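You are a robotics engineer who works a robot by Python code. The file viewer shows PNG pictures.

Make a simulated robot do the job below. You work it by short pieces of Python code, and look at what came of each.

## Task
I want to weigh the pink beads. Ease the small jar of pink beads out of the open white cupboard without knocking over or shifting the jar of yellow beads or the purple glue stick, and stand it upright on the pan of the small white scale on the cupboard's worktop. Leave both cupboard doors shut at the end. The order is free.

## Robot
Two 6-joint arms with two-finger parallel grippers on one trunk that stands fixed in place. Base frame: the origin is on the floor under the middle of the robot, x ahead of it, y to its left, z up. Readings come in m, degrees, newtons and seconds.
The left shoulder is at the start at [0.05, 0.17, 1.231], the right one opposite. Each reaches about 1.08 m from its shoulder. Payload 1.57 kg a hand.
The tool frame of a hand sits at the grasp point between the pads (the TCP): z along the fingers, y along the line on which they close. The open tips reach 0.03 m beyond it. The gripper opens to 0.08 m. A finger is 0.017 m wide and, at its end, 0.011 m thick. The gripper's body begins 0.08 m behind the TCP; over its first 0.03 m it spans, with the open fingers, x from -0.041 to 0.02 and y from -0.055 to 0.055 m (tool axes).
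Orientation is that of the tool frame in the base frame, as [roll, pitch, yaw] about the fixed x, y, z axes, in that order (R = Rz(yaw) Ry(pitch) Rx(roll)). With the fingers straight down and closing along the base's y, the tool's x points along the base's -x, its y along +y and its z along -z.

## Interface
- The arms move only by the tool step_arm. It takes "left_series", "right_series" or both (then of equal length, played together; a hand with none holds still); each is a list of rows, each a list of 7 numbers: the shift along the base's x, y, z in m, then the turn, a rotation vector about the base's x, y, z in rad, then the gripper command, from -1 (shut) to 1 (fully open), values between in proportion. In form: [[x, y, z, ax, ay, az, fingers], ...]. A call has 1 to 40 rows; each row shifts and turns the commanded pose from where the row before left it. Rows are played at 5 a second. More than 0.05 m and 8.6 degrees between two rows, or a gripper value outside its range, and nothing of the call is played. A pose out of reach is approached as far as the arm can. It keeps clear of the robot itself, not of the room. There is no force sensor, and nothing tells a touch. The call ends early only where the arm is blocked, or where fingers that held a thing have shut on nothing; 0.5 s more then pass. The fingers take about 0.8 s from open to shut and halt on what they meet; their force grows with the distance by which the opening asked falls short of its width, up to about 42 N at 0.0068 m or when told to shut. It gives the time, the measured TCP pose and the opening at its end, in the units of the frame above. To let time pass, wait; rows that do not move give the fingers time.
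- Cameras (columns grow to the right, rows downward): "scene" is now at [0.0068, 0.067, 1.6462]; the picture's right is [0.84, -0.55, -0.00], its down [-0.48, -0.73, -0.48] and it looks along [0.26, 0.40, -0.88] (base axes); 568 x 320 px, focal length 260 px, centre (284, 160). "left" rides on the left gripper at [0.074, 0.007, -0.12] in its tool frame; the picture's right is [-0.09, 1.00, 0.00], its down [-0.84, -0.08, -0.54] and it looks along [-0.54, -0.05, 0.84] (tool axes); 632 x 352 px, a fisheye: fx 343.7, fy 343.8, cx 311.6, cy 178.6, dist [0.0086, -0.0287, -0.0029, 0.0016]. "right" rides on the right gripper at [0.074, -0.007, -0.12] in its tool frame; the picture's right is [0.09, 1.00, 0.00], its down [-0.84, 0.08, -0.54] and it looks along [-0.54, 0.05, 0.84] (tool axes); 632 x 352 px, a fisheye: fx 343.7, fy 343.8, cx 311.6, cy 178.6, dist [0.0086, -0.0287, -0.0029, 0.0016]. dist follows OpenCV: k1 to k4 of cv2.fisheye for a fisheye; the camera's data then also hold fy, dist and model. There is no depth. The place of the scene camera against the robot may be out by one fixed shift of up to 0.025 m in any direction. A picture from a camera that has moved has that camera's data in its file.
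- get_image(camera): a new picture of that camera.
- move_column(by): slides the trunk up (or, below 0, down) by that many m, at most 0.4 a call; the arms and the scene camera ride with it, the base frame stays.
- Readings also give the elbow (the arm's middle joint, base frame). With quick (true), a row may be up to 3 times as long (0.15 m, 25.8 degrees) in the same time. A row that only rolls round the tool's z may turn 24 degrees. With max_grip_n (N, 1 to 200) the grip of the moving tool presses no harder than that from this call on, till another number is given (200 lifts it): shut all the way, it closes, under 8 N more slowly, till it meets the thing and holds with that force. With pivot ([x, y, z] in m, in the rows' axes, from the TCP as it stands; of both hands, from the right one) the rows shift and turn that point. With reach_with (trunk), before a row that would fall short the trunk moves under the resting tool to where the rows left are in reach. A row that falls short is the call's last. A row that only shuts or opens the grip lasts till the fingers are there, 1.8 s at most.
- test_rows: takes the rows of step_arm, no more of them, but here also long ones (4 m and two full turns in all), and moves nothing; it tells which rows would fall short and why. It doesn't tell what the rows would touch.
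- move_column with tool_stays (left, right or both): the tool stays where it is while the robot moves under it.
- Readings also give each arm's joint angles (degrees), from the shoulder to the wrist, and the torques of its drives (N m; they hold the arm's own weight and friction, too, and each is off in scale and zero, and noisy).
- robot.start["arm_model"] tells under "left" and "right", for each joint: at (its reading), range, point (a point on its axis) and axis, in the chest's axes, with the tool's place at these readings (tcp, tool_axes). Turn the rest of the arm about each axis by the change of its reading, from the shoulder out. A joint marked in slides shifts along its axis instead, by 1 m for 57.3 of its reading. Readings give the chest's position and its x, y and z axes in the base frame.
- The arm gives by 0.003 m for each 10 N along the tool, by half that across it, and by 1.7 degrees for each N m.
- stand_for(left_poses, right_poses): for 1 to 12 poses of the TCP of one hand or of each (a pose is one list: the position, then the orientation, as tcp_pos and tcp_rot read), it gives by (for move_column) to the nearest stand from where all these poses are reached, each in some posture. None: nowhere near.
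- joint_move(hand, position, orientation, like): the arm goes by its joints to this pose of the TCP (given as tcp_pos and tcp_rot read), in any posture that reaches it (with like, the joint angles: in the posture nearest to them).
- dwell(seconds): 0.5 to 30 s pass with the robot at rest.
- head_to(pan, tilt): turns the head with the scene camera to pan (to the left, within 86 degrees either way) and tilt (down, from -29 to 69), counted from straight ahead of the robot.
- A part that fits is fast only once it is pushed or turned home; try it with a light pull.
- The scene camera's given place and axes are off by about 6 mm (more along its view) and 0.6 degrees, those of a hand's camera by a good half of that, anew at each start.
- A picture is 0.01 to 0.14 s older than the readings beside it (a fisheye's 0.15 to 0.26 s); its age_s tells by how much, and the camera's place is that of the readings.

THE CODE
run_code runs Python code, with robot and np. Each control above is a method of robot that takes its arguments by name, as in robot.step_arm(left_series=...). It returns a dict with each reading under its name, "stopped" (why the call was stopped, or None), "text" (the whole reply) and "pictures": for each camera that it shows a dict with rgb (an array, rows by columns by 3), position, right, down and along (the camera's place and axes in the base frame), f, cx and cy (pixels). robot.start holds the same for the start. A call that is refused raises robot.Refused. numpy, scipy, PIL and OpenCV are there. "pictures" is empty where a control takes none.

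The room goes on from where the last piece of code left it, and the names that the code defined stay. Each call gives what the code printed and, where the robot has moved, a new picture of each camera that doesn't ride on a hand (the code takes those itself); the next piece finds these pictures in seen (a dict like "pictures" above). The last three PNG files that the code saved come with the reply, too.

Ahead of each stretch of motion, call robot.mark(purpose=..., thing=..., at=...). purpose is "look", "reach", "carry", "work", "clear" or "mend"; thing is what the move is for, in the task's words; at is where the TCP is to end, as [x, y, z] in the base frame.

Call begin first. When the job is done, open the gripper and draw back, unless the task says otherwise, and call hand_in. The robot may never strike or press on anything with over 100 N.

Request:
begin()

```text
The code runs in /workdir/runs/start0.
t: 0.0
left_tcp_pos: [0.7932, 0.1701, 1.0091]
left_tcp_rot: [-180.0, -0.1, 179.9]
left_opening: 0.0798
left_joint angles: [0.0, 0.0, 8.6, 10.9, 0.0, -90.0, 0.0]
left_joint torques: [0.04, 0.0, -0.07, 0.18, 0.02, -0.02, -0.02]
left_elbow: [0.6941, 0.1692, 1.2297]
right_tcp_pos: [0.7931, -0.1695, 1.0083]
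right_tcp_rot: [180.0, -0.1, -180.0]
right_opening: 0.0799
right_joint angles: [0.0, 0.0, 8.5, 11.1, 0.0, -90.0, 0.0]
right_joint torques: [-0.04, -0.1, 0.19, -0.03, 0.01, -0.04, 0.0]
right_elbow: [0.6925, -0.1729, 1.2292]
trunk travel left (down, up): [-0.736, 0.234]
chest position: [0.0024, -0.0004, 1.2294]
chest axes: [[1.0, 0.0, -0.0018], [0.0, 1.0, 0.0], [0.0018, 0.0, 1.0]]
head pan, tilt: [56.8, 61.2]
at 0 s; pictures: scene
```

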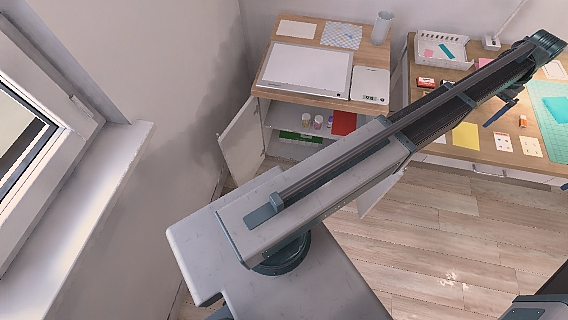

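```python
import json
from PIL import Image
s=robot.start
for k,v in s.items():
    if k not in('pictures','text'): print(k, v)
def show(p,name,scale=2,crop=None):
    im=Image.fromarray(p['rgb'])
    if crop: im=im.crop(crop)
    im=im.resize((int(im.width*scale),int(im.height*scale)),Image.LANCZOS); im.save(name)
for c in ['left','right','scene']:
    r=robot.get_image(camera=c)
    p=r['pictures'][c]
    print(c,{k:v for k,v in p.items() if k!='rgb'})
    show(p,c+'.png',2.5 if c=='scene' else 1.5)
```

```text
stopped None
t 0.0
left_tcp_pos [0.7932, 0.1701, 1.0091]
left_tcp_rot [-180.0, -0.1, 179.9]
left_opening 0.0798
left_joint angles [0.0, 0.0, 8.6, 10.9, 0.0, -90.0, 0.0]
left_joint torques [0.04, 0.0, -0.07, 0.18, 0.02, -0.02, -0.02]
left_elbow [0.6941, 0.1692, 1.2297]
right_tcp_pos [0.7931, -0.1695, 1.0083]
right_tcp_rot [180.0, -0.1, -180.0]
right_opening 0.0799
right_joint angles [0.0, 0.0, 8.5, 11.1, 0.0, -90.0, 0.0]
right_joint torques [-0.04, -0.1, 0.19, -0.03, 0.01, -0.04, 0.0]
right_elbow [0.6925, -0.1729, 1.2292]
trunk travel left (down, up) [-0.736, 0.234]
chest position [0.0024, -0.0004, 1.2294]
chest axes [[1.0, 0.0, -0.0018], [0.0, 1.0, 0.0], [0.0018, 0.0, 1.0]]
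head pan, tilt [56.8, 61.2]
arm_model {'left': {'at': [0.0, 0.0, 8.65, 10.93, 0.0, -89.96, 0.0], 'range': [[-107.0, 107.0], [0.0, 0.0], [0.0, 14.0], [0.0, 14.0], [-164.0, 164.0], [-115.0, 115.0], [-172.0, 172.0]], 'point': [[0.048, 0.17, -0.1092], [0.0478, 0.17, 0.0008], [0.4787, 0.17, 0.0016], [0.6895, 0.17, 0.0019], [0.6895, 0.17, 0.0019], [0.7895, 0.17, 0.0021], [0.7896, 0.17, -0.0629]], 'axis': [[-0.0018, 0.0, 1.0], [0.0, 0.0, 0.0], [1.0, 0.0, 0.0018], [1.0, 0.0, 0.0018], [-1.0, 0.0, -0.0018], [0.0, -1.0, -0.0001], [-0.0025, -0.0001, 1.0]], 'slides': [False, False, True, True, False, False, False], 'tcp': [0.79, 0.17, -0.2179], 'tool_axes': [[-1.0, 0.0, -0.0025], [0.0, 1.0, 0.0001], [0.0025, 0.0001, -1.0]]}, 'right': {'at': [0.0, 0.01, 8.47, 11.11, 0.0, -89.96, 0.0], 'range': [[-107.0, 107.0], [0.0, 0.0], [0.0, 14.0], [0.0, 14.0], [-164.0, 164.0], [-115.0, 115.0], [-172.0, 172.0]], 'point': [[0.048, -0.17, -0.1092], [0.0478, -0.17, 0.0008], [0.4756, -0.17, 0.0016], [0.6895, -0.17, 0.0019], [0.6895, -0.17, 0.0019], [0.7895, -0.17, 0.0021], [0.7896, -0.17, -0.0629]], 'axis': [[0.0018, 0.0, -1.0], [0.0, 0.0, 0.0], [1.0, 0.0, 0.0018], [1.0, 0.0, 0.0018], [1.0, 0.0, 0.0018], [0.0, -1.0, 0.0], [0.0025, 0.0, -1.0]], 'slides': [False, False, True, True, False, False, False], 'tcp': [0.79, -0.17, -0.2179], 'tool_axes': [[-1.0, 0.0, -0.0025], [0.0, 1.0, 0.0], [0.0025, 0.0, -1.0]]}}
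left {'position': array([0.7208, 0.1744, 1.1287]), 'right': array([9.04e-02, 9.96e-01, 6.00e-04]), 'down': array([ 0.8382, -0.0764,  0.5401]), 'along': array([ 0.5379, -0.0484, -0.8416]), 'f': 343.7, 'cx': 311.6, 'cy': 178.6, 'fy': 343.8, 'dist': array([ 0.0086, -0.0287, -0.0029,  0.0016]), 'model': 'fisheye', 'age_s': 0.195}
right {'position': array([ 0.72  , -0.1765,  1.1298]), 'right': array([-9.170e-02,  9.958e-01, -2.000e-04]), 'down': array([0.8373, 0.0772, 0.5413]), 'along': array([ 0.539 ,  0.0495, -0.8408]), 'f': 343.7, 'cx': 311.6, 'cy': 178.6, 'fy': 343.8, 'dist': array([ 0.0086, -0.0287, -0.0029,  0.0016]), 'model': 'fisheye', 'age_s': 0.213}
scene {'position': array([0.0068, 0.067 , 1.6462]), 'right': array([ 0.8366, -0.5478, -0.0015]), 'down': array([-0.4809, -0.7332, -0.4809]), 'along': array([ 0.2623,  0.403 , -0.8768]), 'f': 259.9, 'cx': 284.0, 'cy': 160.0, 'age_s': 0.112}
at 0 s; pictures: left.png, right.png, scene.png
```

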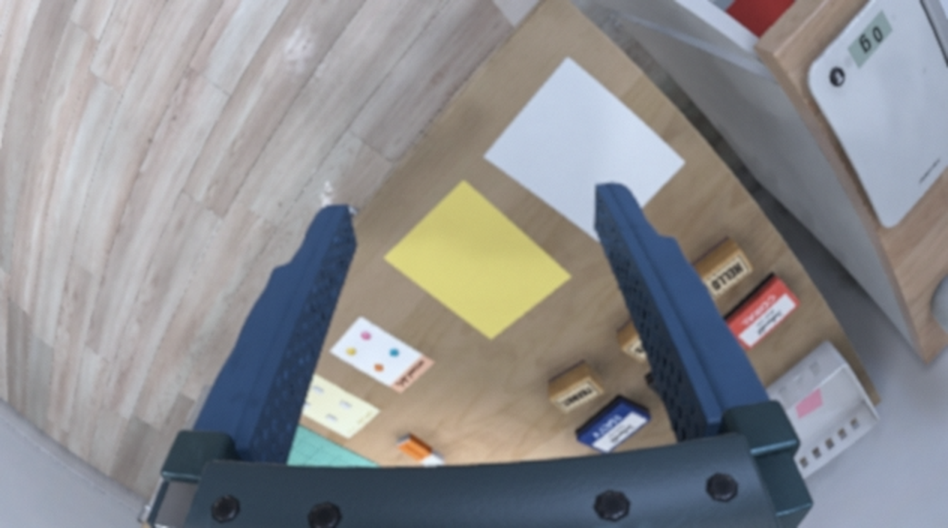

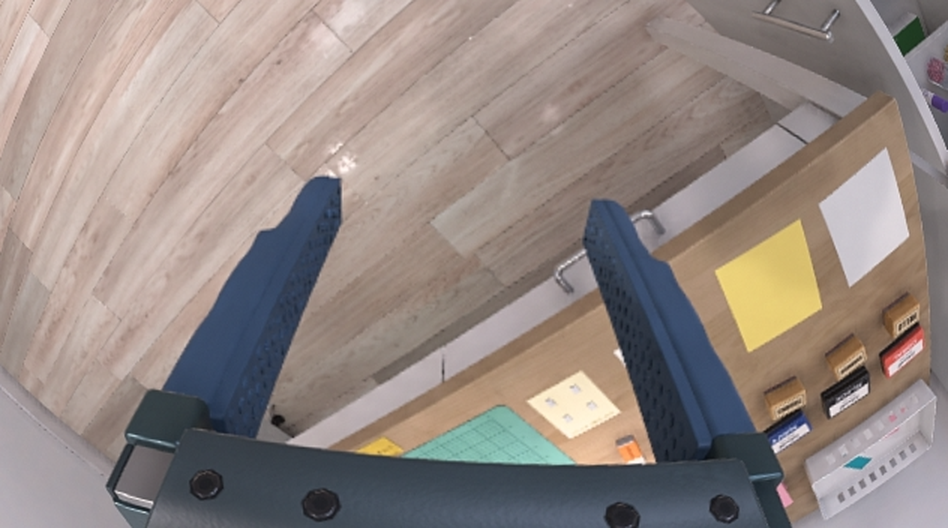

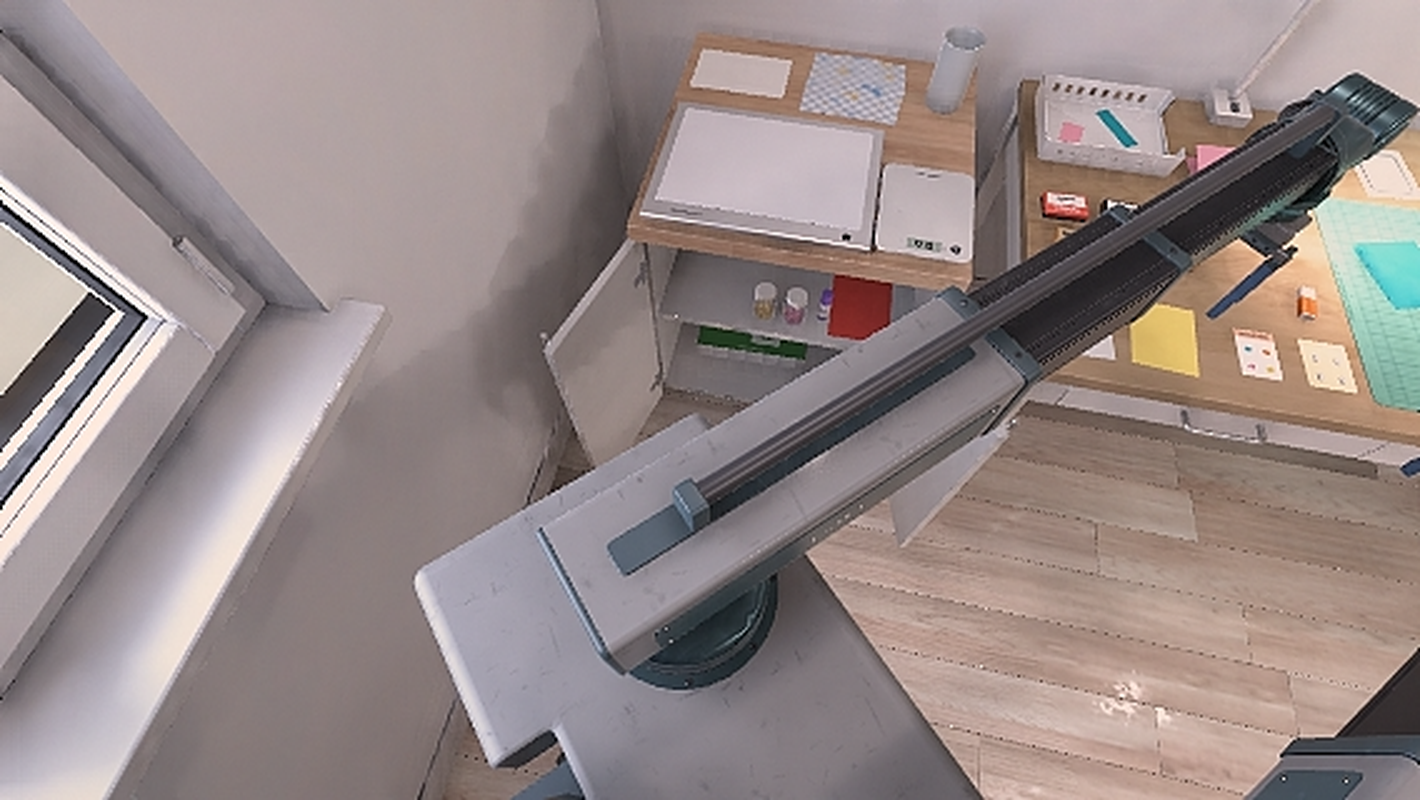

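```python
import cv2
from scipy.spatial.transform import Rotation as Rot
P0={c:robot.get_image(camera=c)['pictures'][c] for c in ['left','right','scene']}
def ray(p,u,v):
    if p.get('model')=='fisheye':
        K=np.array([[p['f'],0,p['cx']],[0,p['fy'],p['cy']],[0,0,1]])
        xd=(u-p['cx'])/p['f']; yd=(v-p['cy'])/p['fy']; td=np.hypot(xd,yd); k=p['dist']; t=td
        for i in range(30):
            t=td/(1+k[0]*t**2+k[1]*t**4+k[2]*t**6+k[3]*t**8)
        s=np.sin(t)/max(td,1e-9); d=np.array([xd*s,yd*s,np.cos(t)])
    else:
        d=np.array([(u-p['cx'])/p['f'],(v-p['cy'])/p['f'],1.])
    w=d[0]*np.array(p['right'])+d[1]*np.array(p['down'])+d[2]*np.array(p['along'])
    return np.array(p['position']),w/np.linalg.norm(w)
def proj(p,X):
    d=np.array(X,float)-p['position']; x,y,z=d@p['right'],d@p['down'],d@p['along']
    if p.get('model')=='fisheye':
        r=np.hypot(x,y); t=np.arctan2(r,z); k=p['dist']; td=t*(1+k[0]*t**2+k[1]*t**4+k[2]*t**6+k[3]*t**8)
        return np.array([p['cx']+p['f']*td*x/max(r,1e-9),p['cy']+p['fy']*td*y/max(r,1e-9)])
    return np.array([p['cx']+p['f']*x/z,p['cy']+p['f']*y/z])
def onz(p,u,v,z):
    o,d=ray(p,u,v); return o+d*(z-o[2])/d[2]
def tri(*obs):
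    A=np.zeros((3,3));b=np.zeros(3);R=[]
    for p,u,v in obs:
        o,d=ray(p,u,v);M=np.eye(3)-np.outer(d,d);A+=M;b+=M@o;R.append((o,M))
    X=np.linalg.solve(A,b)
    return X,[round(float(np.linalg.norm(M@(X-o))),4) for o,M in R]
from PIL import ImageDraw
def zoom(p,name,crop,scale,step=10,pts=None):
    im=Image.fromarray(p['rgb']).crop(crop); im=im.resize((int(im.width*scale),int(im.height*scale)),Image.BICUBIC)
    d=ImageDraw.Draw(im)
    for u in range((crop[0]//step+1)*step,crop[2],step):
        x=(u-crop[0]+.5)*scale; d.line([x,0,x,6],fill=(255,0,0)); d.text((x-8,7),str(u),fill=(255,255,0))
        for v in range((crop[1]//step+1)*step,crop[3],step):
            y=(v-crop[1]+.5)*scale; d.point([(x,y),(x+1,y),(x,y+1),(x+1,y+1)],fill=(0,255,255))
    for v in range((crop[1]//step+1)*step,crop[3],step):
        y=(v-crop[1]+.5)*scale; d.line([0,y,6,y],fill=(255,0,0)); d.text((8,y-5),str(v),fill=(255,255,0))
    for X in (pts or []):
        u,v=proj(p,X); x=(u-crop[0]+.5)*scale;y=(v-crop[1]+.5)*scale; d.ellipse([x-3,y-3,x+3,y+3],outline=(255,0,0))
    im.save(name)
np.set_printoptions(precision=4,suppress=True)
zoom(P0['scene'],'a.png',(205,0,415,190),6)
zoom(P0['left'],'b.png',(432,0,632,260),4.5)
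zoom(P0['right'],'c.png',(432,0,632,260),4.5)
```

```text
at 0 s; pictures: a.png, b.png, c.png
```

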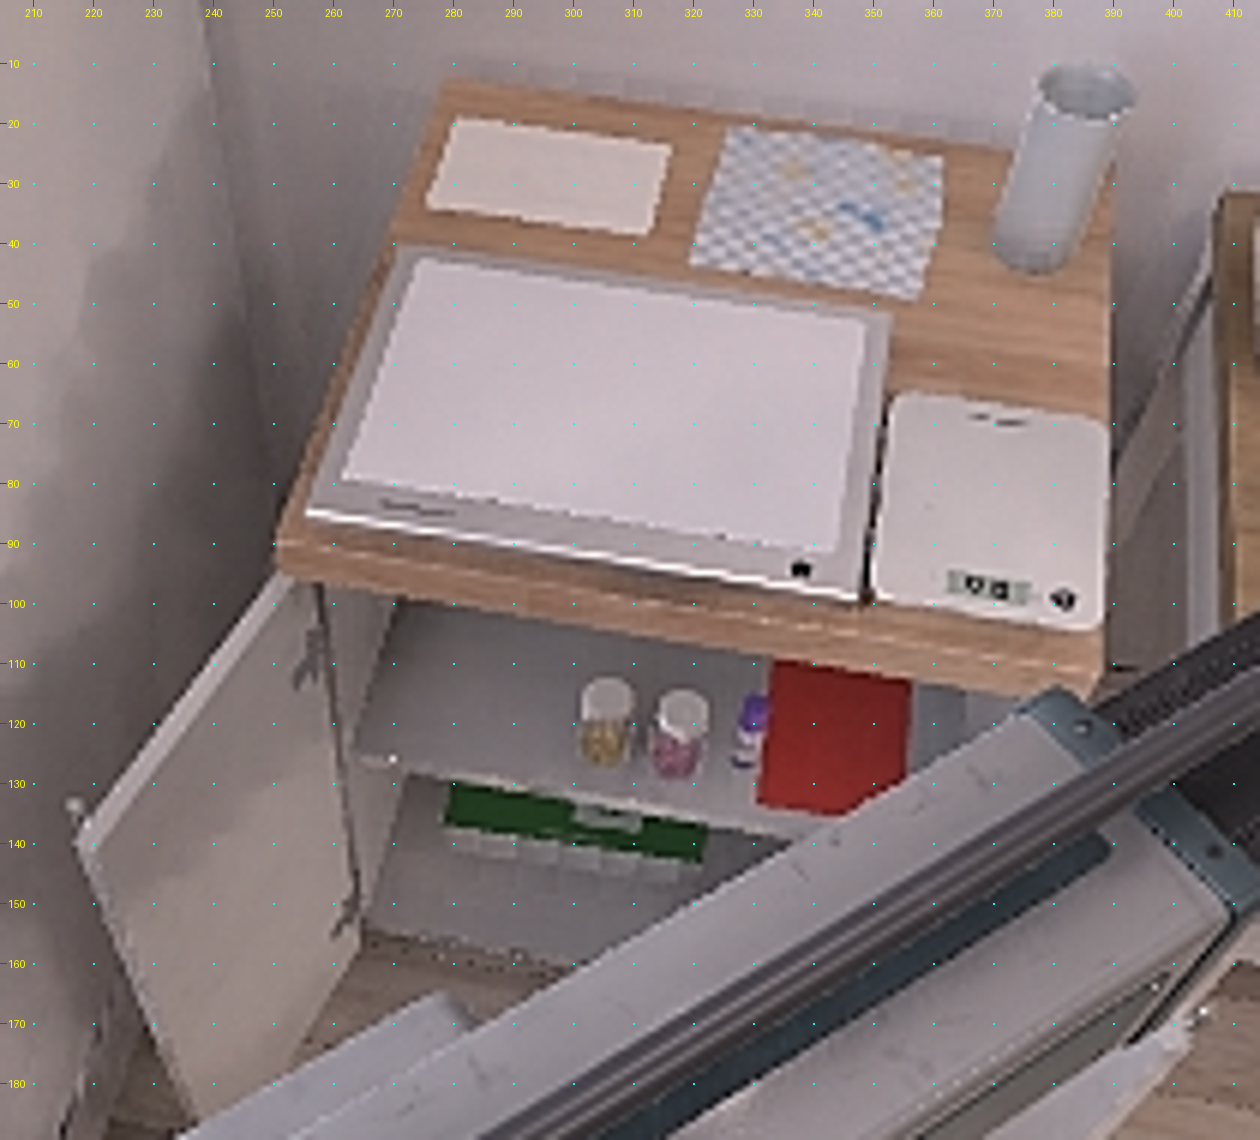

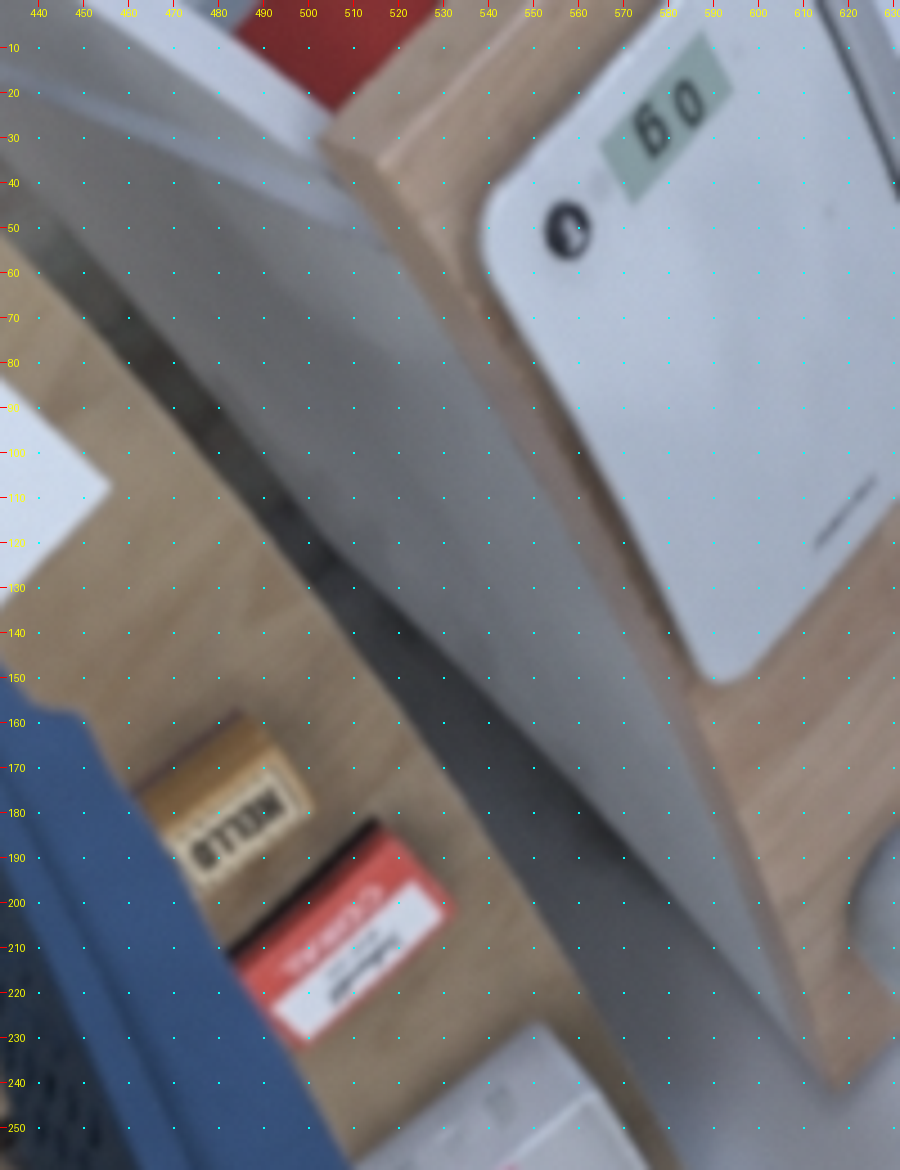

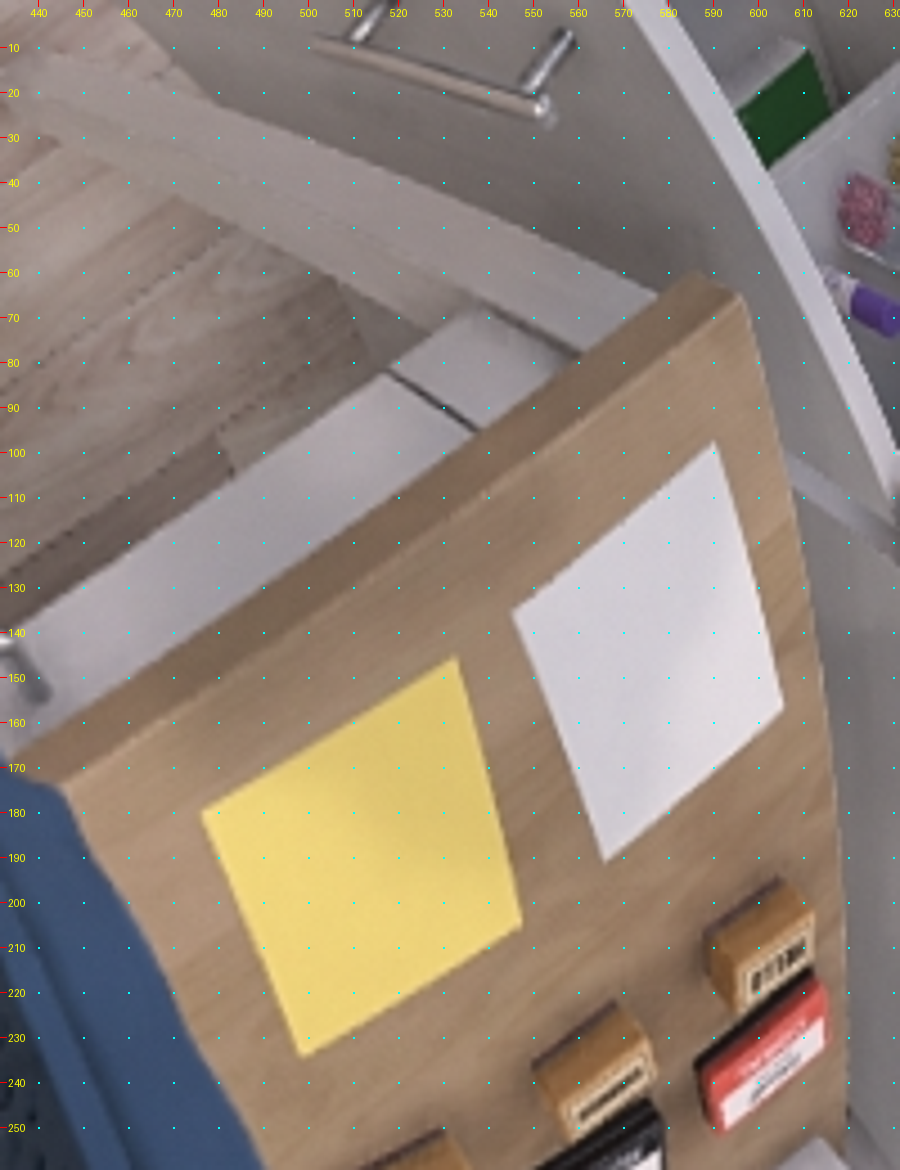

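```python
S,L,R_=P0['scene'],P0['left'],P0['right']
print('scale button',tri((S,381.6,99),(L,557.5,50.5)))
print('scale disp',tri((S,369.3,97.2),(L,579.5,26)))
print('scale logo',tri((S,370.7,69.3),(L,619,113.5)))
print('top FR',tri((S,388.5,110.5),(L,515.5,36)))
print('top BR',tri((S,390,26.5),(L,617,243)))
print('pink beads',tri((S,316.8,125),(R_,623.5,46.5)))
print('glue cap',tri((S,330.5,118.5),(R_,626,68)))
print('handle top',tri((S,404.5,168.5),(R_,552,23)))
print('white paper corner',tri((L,456.5,107.5),(R_,605.5,156.5)))
print('yellow corner',tri((L,465/1.5,180/1.5),(R_,533,145.5)), tri((L,465/1.5,180/1.5),(R_,533,145.5),(S,1131/2.5,365/2.5)))
print('yellow corner',tri((L,384/1.5,257/1.5),(R_,476,180)), tri((L,384/1.5,257/1.5),(R_,476,180),(S,1198/2.5,376/2.5)))
for z in (0.84,0.86):
  print(z)
  for n,u,v in [('FL',250.5,89),('FR',388.5,110.5),('BL',278.5,12.5),('BR',390,26.5)]: print(n,onz(S,u,v,z))
```

```text
scale button (array([0.7942, 0.4854, 0.766 ]), [0.0068, 0.0068])
scale disp (array([0.7561, 0.5234, 0.7659]), [0.0066, 0.0066])
scale logo (array([0.8826, 0.6542, 0.7625]), [0.0061, 0.0061])
top FR (array([0.7829, 0.4237, 0.7555]), [0.0086, 0.0086])
top BR (array([1.225 , 0.8651, 0.7377]), [0.0045, 0.0045])
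pink beads (array([0.6557, 0.7163, 0.4157]), [0.0071, 0.0071])
glue cap (array([0.7148, 0.6786, 0.4756]), [0.007, 0.007])
handle top (array([0.7005, 0.2013, 0.6638]), [0.0044, 0.0044])
white paper corner (array([0.8733, 0.3398, 0.7515]), [0.0011, 0.0011])
yellow corner (array([0.8792, 0.1582, 0.7496]), [0.001, 0.001]) (array([0.8793, 0.1585, 0.7501]), [0.0008, 0.0014, 0.0009])
yellow corner (array([0.9457, 0.0811, 0.7482]), [0.0003, 0.0003]) (array([0.9461, 0.0828, 0.7514]), [0.0019, 0.0035, 0.0053])
0.84
FL [0.316 0.796 0.84 ]
FR [0.715  0.3977 0.84  ]
BL [0.6977 1.1761 0.84  ]
BR [1.0945 0.7783 0.84  ]
0.86
FL [0.3084 0.778  0.86  ]
FR [0.6974 0.3895 0.86  ]
BL [0.6806 1.1486 0.86  ]
BR [1.0675 0.7607 0.86  ]
at 0 s; pictures: none, as the robot has not moved
```

```python
zoom(S,'a.png',(395,20,568,200),7)
zoom(L,'b.png',(190,20,470,320),4)
zoom(R_,'c.png',(290,90,632,352),4)
```

```text
at 0 s; pictures: a.png, b.png, c.png
```

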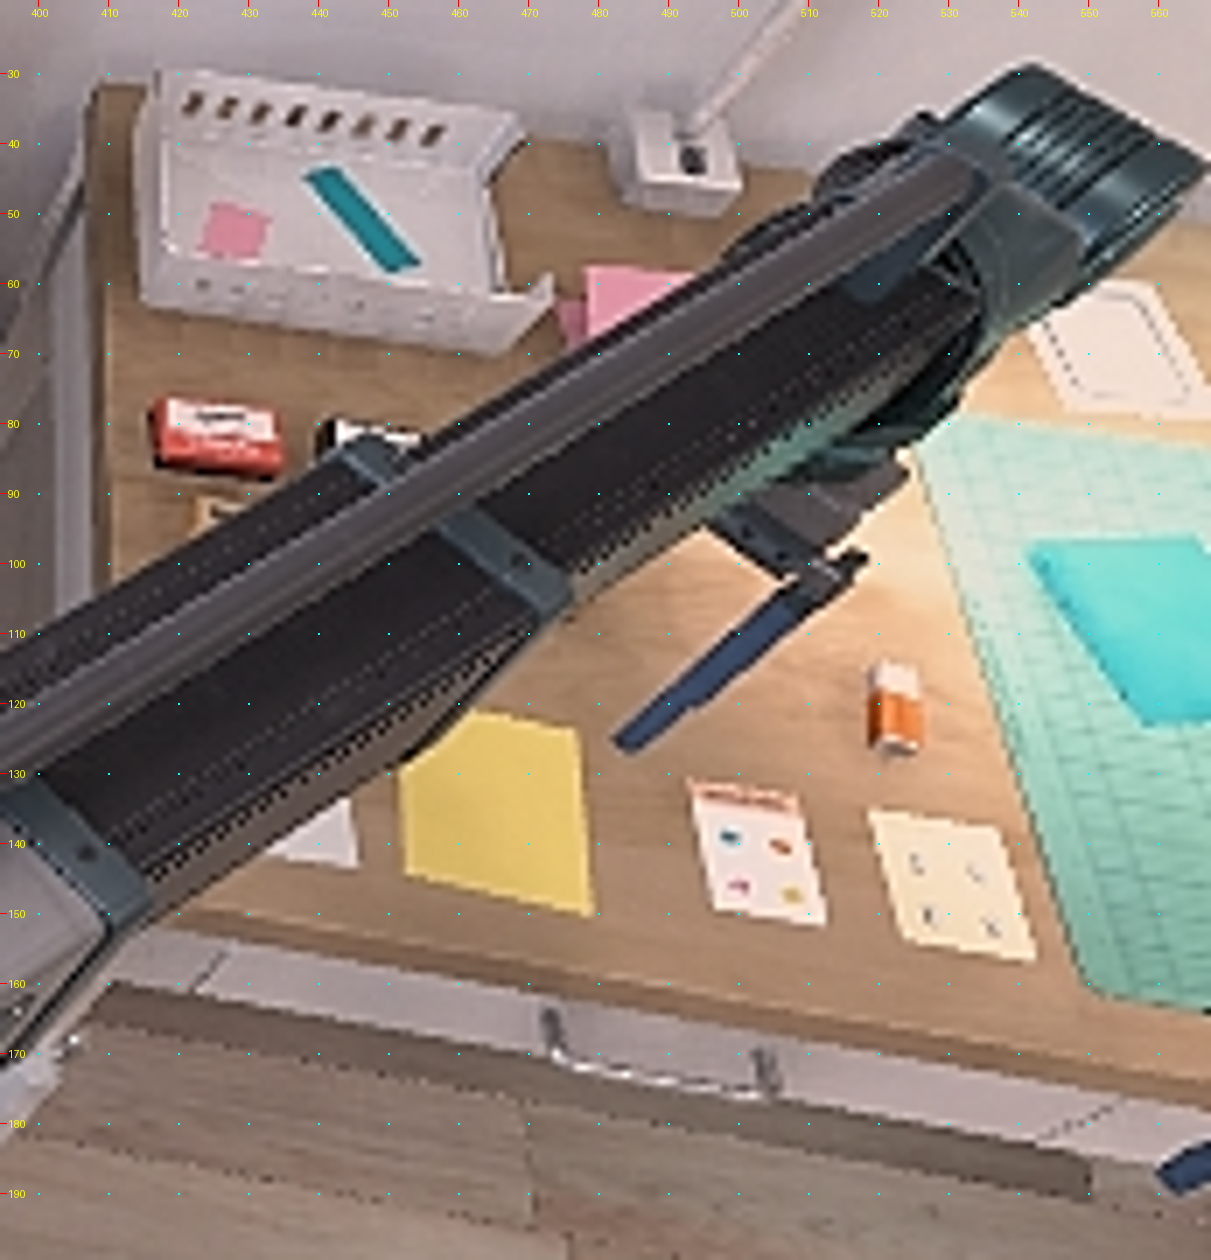

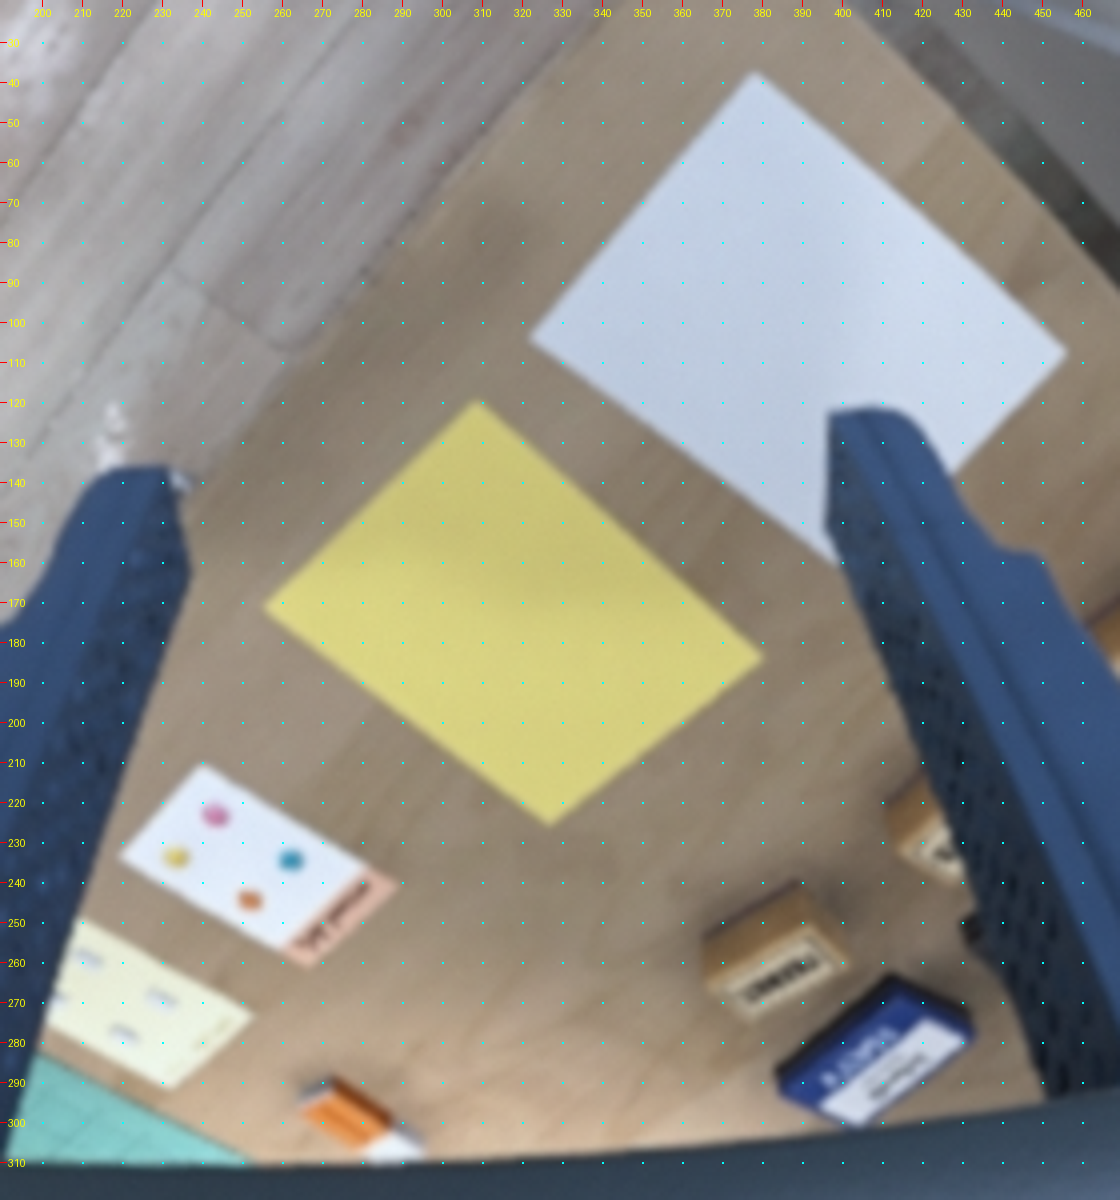

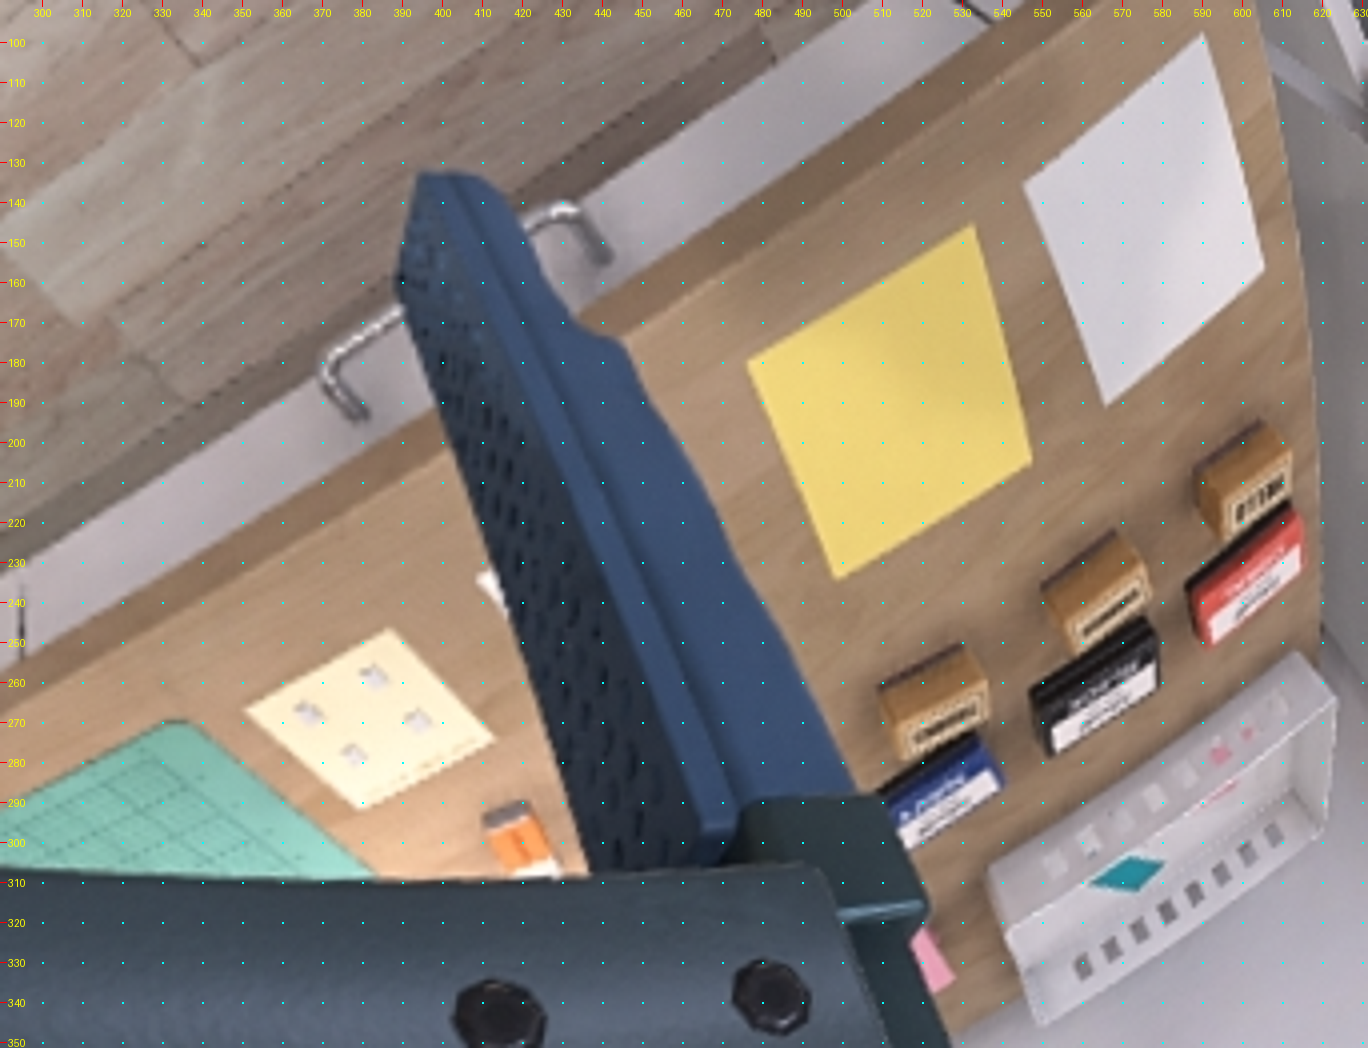

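```python
from scipy.optimize import least_squares
for c in P0: P0[c]['cam']=c
CAL={'scene':np.zeros(9),'left':np.zeros(9),'right':np.zeros(9)}
def cor(p,cal=None):
    c=(cal or CAL)[p['cam']]; q=dict(p)
    B=np.array([p['right'],p['down'],p['along']]).T
    q['position']=p['position']+B@c[:3]+c[6:9]
    B2=B@Rot.from_rotvec(c[3:6]).as_matrix()
    q['right'],q['down'],q['along']=B2.T
    return q
OBS={
'y1':[(S,452.3,144.2),(L,308.5,119),(R_,533,145.3)],
'y2':[(S,479.3,150.4),(L,255,171),(R_,476,179.7)],
'y3':[(S,476.8,123.7),(L,326.7,226),(R_,498.3,234.4)],
'y4':[(L,380.5,184),(R_,547.6,205)],
'w1':[(L,378,36.7),(R_,590.3,97.3)],
'w2':[(S,445.7,143.4),(L,321.3,103.8),(R_,545.1,135.5)],
'w3':[(L,456.5,107.3),(R_,605.7,156.6)],
'c1':[(S,518.4,135.2),(L,253.3,273.3),(R_,413.2,274.3)],
'c2':[(S,537,137.8),(L,231.7,291.8),(R_,379.5,291.8)],
'c3':[(S,542.5,156.8),(R_,350.3,266.5)],
'c4':[(S,523.5,153.8),(R_,386.7,246.3)],
'blue':[(S,498.7,139),(L,262.2,234.4)],
'ora':[(S,505.9,140.4),(L,252,244.5)],
'pk':[(S,500.1,146.1),(L,243.3,223.2)],
'ye':[(S,507.5,147.3),(L,233.5,233.8)],
'coral':[(S,425.8,78.9),(L,513,215),(R_,603.5,239.3)],
'button':[(S,381.6,99.2),(L,557.5,50.5)],
'disp':[(S,369.3,97.2),(L,579.5,26)],
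'logo':[(S,370.7,69.3),(L,619,113.5)],
'topFR':[(S,388.5,110.5),(L,515.5,36)],
'pink':[(S,316.8,125),(R_,623.5,46.5)],
'glue':[(S,330.5,118.5),(R_,626,68)],
'hR':[(S,404.5,168.5),(R_,552,23)],
}
DESK=['y1','y2','y3','y4','w1','w2','w3','c1','c2','c3','c4','blue','ora','pk','ye']
def BA(verbose=True):
    names=list(OBS); X0=np.array([tri(*OBS[n])[0] for n in names]); cams=['scene','left','right']
    sig={'scene':[.004,.004,.007]+[.007]*3+[.012]*3,'left':[.002,.002,.004]+[.004]*3+[1e-4]*3,'right':[.002,.002,.004]+[.004]*3+[1e-4]*3}
    def f(x):
        cal={c:x[9*i:9*i+9] for i,c in enumerate(cams)}; X=x[27:].reshape(-1,3); r=[]; cache={}
        for n,Xi in zip(names,X):
            for p,u,v in OBS[n]:
                if id(p) not in cache: cache[id(p)]=cor(p,cal)
                r+=list((proj(cache[id(p)],Xi)-[u,v])/(0.5 if p['cam']=='scene' else 0.9))
        zs=np.array([X[names.index(n)][2] for n in DESK]); r+=list((zs-zs.mean())/0.0005)
        for c in cams: r+=list(cal[c]/sig[c])
        return np.array(r)
    s=least_squares(f,np.r_[np.zeros(27),X0.ravel()],loss='soft_l1',x_scale=0.01)
    for i,c in enumerate(cams): CAL[c]=s.x[9*i:9*i+9]; print(c,CAL[c])
    PT=dict(zip(names,s.x[27:].reshape(-1,3)))
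    if verbose:
        for n in names: print(n,PT[n],[np.round(proj(cor(p),PT[n])-[u,v],1).tolist() for p,u,v in OBS[n]])
    return PT
PT=BA()
Sc=cor(S)
print('finger tip',proj(Sc,[0.7932,0.1701-0.0455,0.979]),proj(S,[0.7932,0.1701-0.0455,0.979]),'seen 483.3,126')
print('finger tip R',proj(Sc,[0.7931,-0.1695+0.0455,0.978]),proj(S,[0.7931,-0.1695+0.0455,0.978]),'seen 561,188.6')
```

```text
scene [ 0.0004  0.0007  0.0012 -0.0035  0.0004 -0.0014  0.0008 -0.0053 -0.0066]
left [ 0.0004  0.0001 -0.0027 -0.0001 -0.0007 -0.0003 -0.      0.      0.    ]
right [-0.0002 -0.0001  0.0017 -0.0006  0.0001  0.001   0.     -0.     -0.    ]
y1 [0.8789 0.1567 0.7489] [[-0.1, -0.0], [0.1, 0.1], [-0.2, -0.1]]
y2 [0.9452 0.0793 0.7489] [[-0.2, -0.1], [-0.2, 0.0], [-0.1, 0.1]]
y3 [1.0472 0.1673 0.7489] [[0.1, 0.1], [0.1, -0.2], [0.1, 0.2]]
y4 [0.9808 0.2447 0.7489] [[0.1, 0.0], [-0.1, -0.1]]
w1 [0.7849 0.2425 0.7489] [[-0.0, 0.1], [0.0, -0.1]]
w2 [0.8606 0.1735 0.7489] [[0.1, -0.1], [0.1, -0.1], [-0.1, -0.0]]
w3 [0.8747 0.3421 0.7489] [[-0.0, -0.1], [-0.0, 0.1]]
c1 [1.1428 0.0376 0.7488] [[0.1, -0.2], [-0.4, 0.1], [0.3, -0.2]]
c2 [ 1.1921 -0.0124  0.7489] [[-0.1, 0.2], [0.1, 0.2], [-0.1, 0.1]]
c3 [ 1.1279 -0.0761  0.7489] [[0.1, 0.1], [0.2, 0.1]]
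c4 [ 1.0784 -0.0267  0.7489] [[-0.0, -0.1], [-0.1, -0.1]]
blue [1.0564 0.0697 0.7489] [[-0.1, 0.1], [-0.0, 0.2]]
ora [1.0759 0.0498 0.7489] [[-0.0, -0.0], [-0.1, 0.0]]
pk [1.0322 0.0456 0.7489] [[0.0, 0.0], [0.0, -0.0]]
ye [1.052  0.0258 0.7489] [[0.0, 0.0], [0.1, -0.0]]
coral [1.0475 0.4591 0.7659] [[0.1, -0.4], [-0.2, -0.3], [-0.0, 0.0]]
button [0.7901 0.4787 0.7662] [[-0.0, -0.0], [-0.0, -0.0]]
disp [0.7522 0.5163 0.7667] [[0.0, 0.0], [0.0, 0.0]]
logo [0.8755 0.6429 0.7663] [[0.0, -0.1], [-0.1, -0.1]]
topFR [0.7796 0.4178 0.7526] [[0.1, 0.9], [0.4, 0.1]]
pink [0.6543 0.7062 0.4167] [[-0.0, 0.1], [0.1, 0.2]]
glue [0.713  0.6686 0.4764] [[-0.0, 0.2], [0.2, 0.2]]
hR [0.6993 0.1958 0.6632] [[0.0, -0.2], [-0.2, -0.2]]
finger tip [484.134  125.0332] [484.1853 128.2321] seen 483.3,126
finger tip R [561.6036 187.2309] [561.453  190.2536] seen 561,188.6
at 0 s; pictures: none, as the robot has not moved
```

```python
Sc,Lc,Rc=cor(S),cor(L),cor(R_)
z=0.751
C={n:onz(Sc,u,v,z) for n,u,v in [('FL',250.5,89),('FR',388.5,111.2),('BL',278.5,12.5),('BR',390,26.0)]}
print(C)
e=C['FR']-C['FL'];print(np.linalg.norm(e),np.degrees(np.arctan2(e[1],e[0])))
e=C['BL']-C['FL'];print(np.linalg.norm(e),np.degrees(np.arctan2(e[1],e[0])))
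e=C['BR']-C['FR'];print(np.linalg.norm(e),np.degrees(np.arctan2(e[1],e[0])))
d1=onz(Rc,596.5,65,0.749);d2=onz(Rc,290,267,0.749);d3=onz(Rc,619,200,0.749)
print('desk',d1,d2,d3,np.degrees(np.arctan2(*(d2-d1)[1::-1])),np.degrees(np.arctan2(*(d3-d1)[1::-1])))
TH=np.radians(45.3)
N=np.array([np.cos(TH),np.sin(TH),0]); U=np.array([np.sin(TH),-np.cos(TH),0]); Z=np.array([0,0,1.])
def cf(X): return np.array([X@U,X@N,X[2]])
def bf(u,n,z): return u*U+n*N+z*Z
def onn(p,u,v,n):
    o,d=ray(p,u,v); return o+d*(n-o@N)/(d@N)
for k in C: print(k,cf(C[k]))
for k in ['button','disp','logo','pink','glue','hR']: print(k,cf(PT[k]))
print('desk corner',cf(d1),cf(d2))
print('shoulders',cf(np.array([.05,.17,1.23])),cf(np.array([.05,-.17,1.23])))
print('top underside',cf(onn(Sc,250.8,94.5,cf(C['FL'])[1])),cf(onn(Lc,502,31,cf(C['FR'])[1])))
for n,u,v in [('Ldoor tip top',218.5,141),('Ldoor hinge top',253,95.5),('Rdoor tip',402,174.5)]: print(n,cf(onz(Sc,u,v,0.712)))
for n,u,v in [('Rdoor top',574,0),('Rdoor top',606,50),('Rdoor top',630,103)]: print(n,cf(onz(Rc,u,v,0.712)))
for n,u,v in [('Rdoor top',463,0),('Rdoor top',500,30),('Rdoor top',480,13)]: print(n,cf(onz(Lc,u,v,0.712)))
for n,u,v in [('pink bottom',316.8,125.8),('yellow bottom',304.8,123.7),('glue bottom',328.2,126.3),('shelf edge',270,125),('shelf edge',330,136.5),('red FL',330.5,133.5)]: print(n,cf(onz(Sc,u,v,0.40)))
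for n,u,v in [('pink lid',318.3,118),('yellow lid',305.7,115.7)]: print(n,cf(onn(Sc,u,v,cf(PT['pink'])[1])))
for n,u,v in [('scale FL',349.5,99),('scale FR',388.5,105),('scale BR',389.5,69.5),('scale BL',353.5,64.5)]: print(n,cf(onz(Sc,u,v,0.7665)))
print('wall floor',cf(onz(Sc,560/2.5,440/2.5,0.0)),cf(onz(Sc,440/2.5,790/2.5,0.0)))
print('door L bottom hinge',cf(onn(Sc,264.5,157,0.85)))
```

```text
{'FL': array([0.3452, 0.8582, 0.751 ]), 'FR': array([0.7814, 0.4195, 0.751 ]), 'BL': array([0.7617, 1.2728, 0.751 ]), 'BR': array([1.2008, 0.842 , 0.751 ])}
0.6186067609583171 -45.16351070053824
0.5876989262425641 44.86689072575943
0.595376647771744 45.208905892034956
desk [0.7341 0.2354 0.749 ] [ 1.137  -0.1736  0.749 ] [0.9594 0.4611 0.749 ] -45.43401928198159 45.05002340637273
FL [-0.3582  0.8528  0.751 ]
FR [0.2603 0.8478 0.751 ]
BL [-0.3538  1.4405  0.751 ]
BR [0.2613 1.4432 0.751 ]
button [0.2249 0.896  0.7662]
disp [0.1715 0.8961 0.7667]
logo [0.1701 1.0728 0.7663]
pink [-0.0317  0.9623  0.4167]
glue [0.0365 0.9768 0.4764]
hR [0.3593 0.6311 0.6632]
desk corner [0.3562 0.6837 0.749 ] [0.9303 0.6764 0.749 ]
shoulders [-0.084  0.156  1.23 ] [ 0.1551 -0.0857  1.23  ]
top underside [-0.3611  0.8528  0.7145] [0.2591 0.8478 0.7121]
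Ldoor tip top [-0.4283  0.5769  0.712 ]
Ldoor hinge top [-0.3502  0.851   0.712 ]
Rdoor tip [0.3293 0.5719 0.712 ]
Rdoor top [0.3284 0.5962 0.712 ]
Rdoor top [0.2957 0.7022 0.712 ]
Rdoor top [0.2619 0.8344 0.712 ]
Rdoor top [0.2743 0.7789 0.712 ]
Rdoor top [0.2606 0.8447 0.712 ]
Rdoor top [0.268  0.8074 0.712 ]
pink bottom [-0.0307  0.97    0.4   ]
yellow bottom [-0.1019  0.9709  0.4   ]
glue bottom [0.0349 0.9797 0.4   ]
shelf edge [-0.2999  0.921   0.4   ]
shelf edge [0.0536 0.9108 0.4   ]
red FL [0.054  0.9319 0.4   ]
pink lid [-0.0305  0.9623  0.4834]
yellow lid [-0.1014  0.9623  0.4857]
scale FL [0.0871 0.8687 0.7665]
scale FR [0.2547 0.8684 0.7665]
scale BR [0.2568 1.0882 0.7665]
scale BL [0.0882 1.0881 0.7665]
wall floor [-0.5995  0.7148  0.    ] [-0.5968 -0.1361  0.    ]
door L bottom hinge [-0.3344  0.85    0.1283]
at 0 s; pictures: none, as the robot has not moved
```

```python
TH=np.radians(45.0)
N=np.array([np.cos(TH),np.sin(TH),0]); U=np.array([np.sin(TH),-np.cos(TH),0])
for dz in [-0.01,-0.03,-0.05,-0.1,-0.3,0.05]:
    r=robot.test_rows(left_series=[[0,0,dz,0,0,0,1]]); print(dz,r['text'])
def Rtool(yaw,down,roll=0):
    # fingers point along heading yaw (base), 'down' degrees below horizontal; roll 0 = camera underneath
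    y,d=np.radians(yaw),np.radians(down)
    zt=np.array([np.cos(y)*np.cos(d),np.sin(y)*np.cos(d),-np.sin(d)]); yt=np.array([-np.sin(y),np.cos(y),0]); xt=np.cross(yt,zt)
    return Rot.from_matrix(np.array([xt,yt,zt]).T)*Rot.from_rotvec([0,0,np.radians(roll)])
for d in (25,40):
  print(robot.stand_for(left_poses=[list(bf(-0.035,0.96,0.44))+list(Rtool(45,d).as_euler('xyz',degrees=True))])['text'])
zoom(R_,'a.png',(360,110,540,320),5.5)
zoom(R_,'b.png',(70,100,250,310),5.5)
zoom(S,'c.png',(292,104,342,140),24,step=5)
```

```text
-0.01 left hand would fall short: row 1 (row 1: the arm can't take that pose from this posture; short by 0.01 m and 0.0 degrees; no clear posture reaches the last pose from here; with reach_with the robot looks for a place from which the rows are in reach)
-0.03 left hand would fall short: row 1 (row 1: the arm can't take that pose from this posture; short by 0.03 m and 0.0 degrees; no clear posture reaches the last pose from here; with reach_with the robot looks for a place from which the rows are in reach)
-0.05 left hand would fall short: row 1 (row 1: the arm can't take that pose from this posture; short by 0.049 m and 0.0 degrees; the last pose is in reach with the trunk moved by -0.05 m; with reach_with the robot looks for a place from which the rows are in reach)
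-0.1 left hand would fall short: row 1 (row 1: the arm can't take that pose from this posture; short by 0.099 m and 0.0 degrees; the last pose is in reach with the trunk moved by -0.1 m; with reach_with the robot looks for a place from which the rows are in reach)
-0.3 left hand would fall short: row 1 (row 1: the arm can't take that pose from this posture; short by 0.299 m and 0.0 degrees; the last pose is in reach with the trunk moved by -0.3 m; with reach_with the robot looks for a place from which the rows are in reach)
0.05 left hand would fall short: row 1 (row 1: the arm can't take that pose from this posture; short by 0.051 m and 0.0 degrees; the last pose is in reach with the trunk moved by 0.05 m; with reach_with the robot looks for a place from which the rows are in reach)
by: None
by: None
at 0 s; pictures: scene, a.png, b.png, c.png
```

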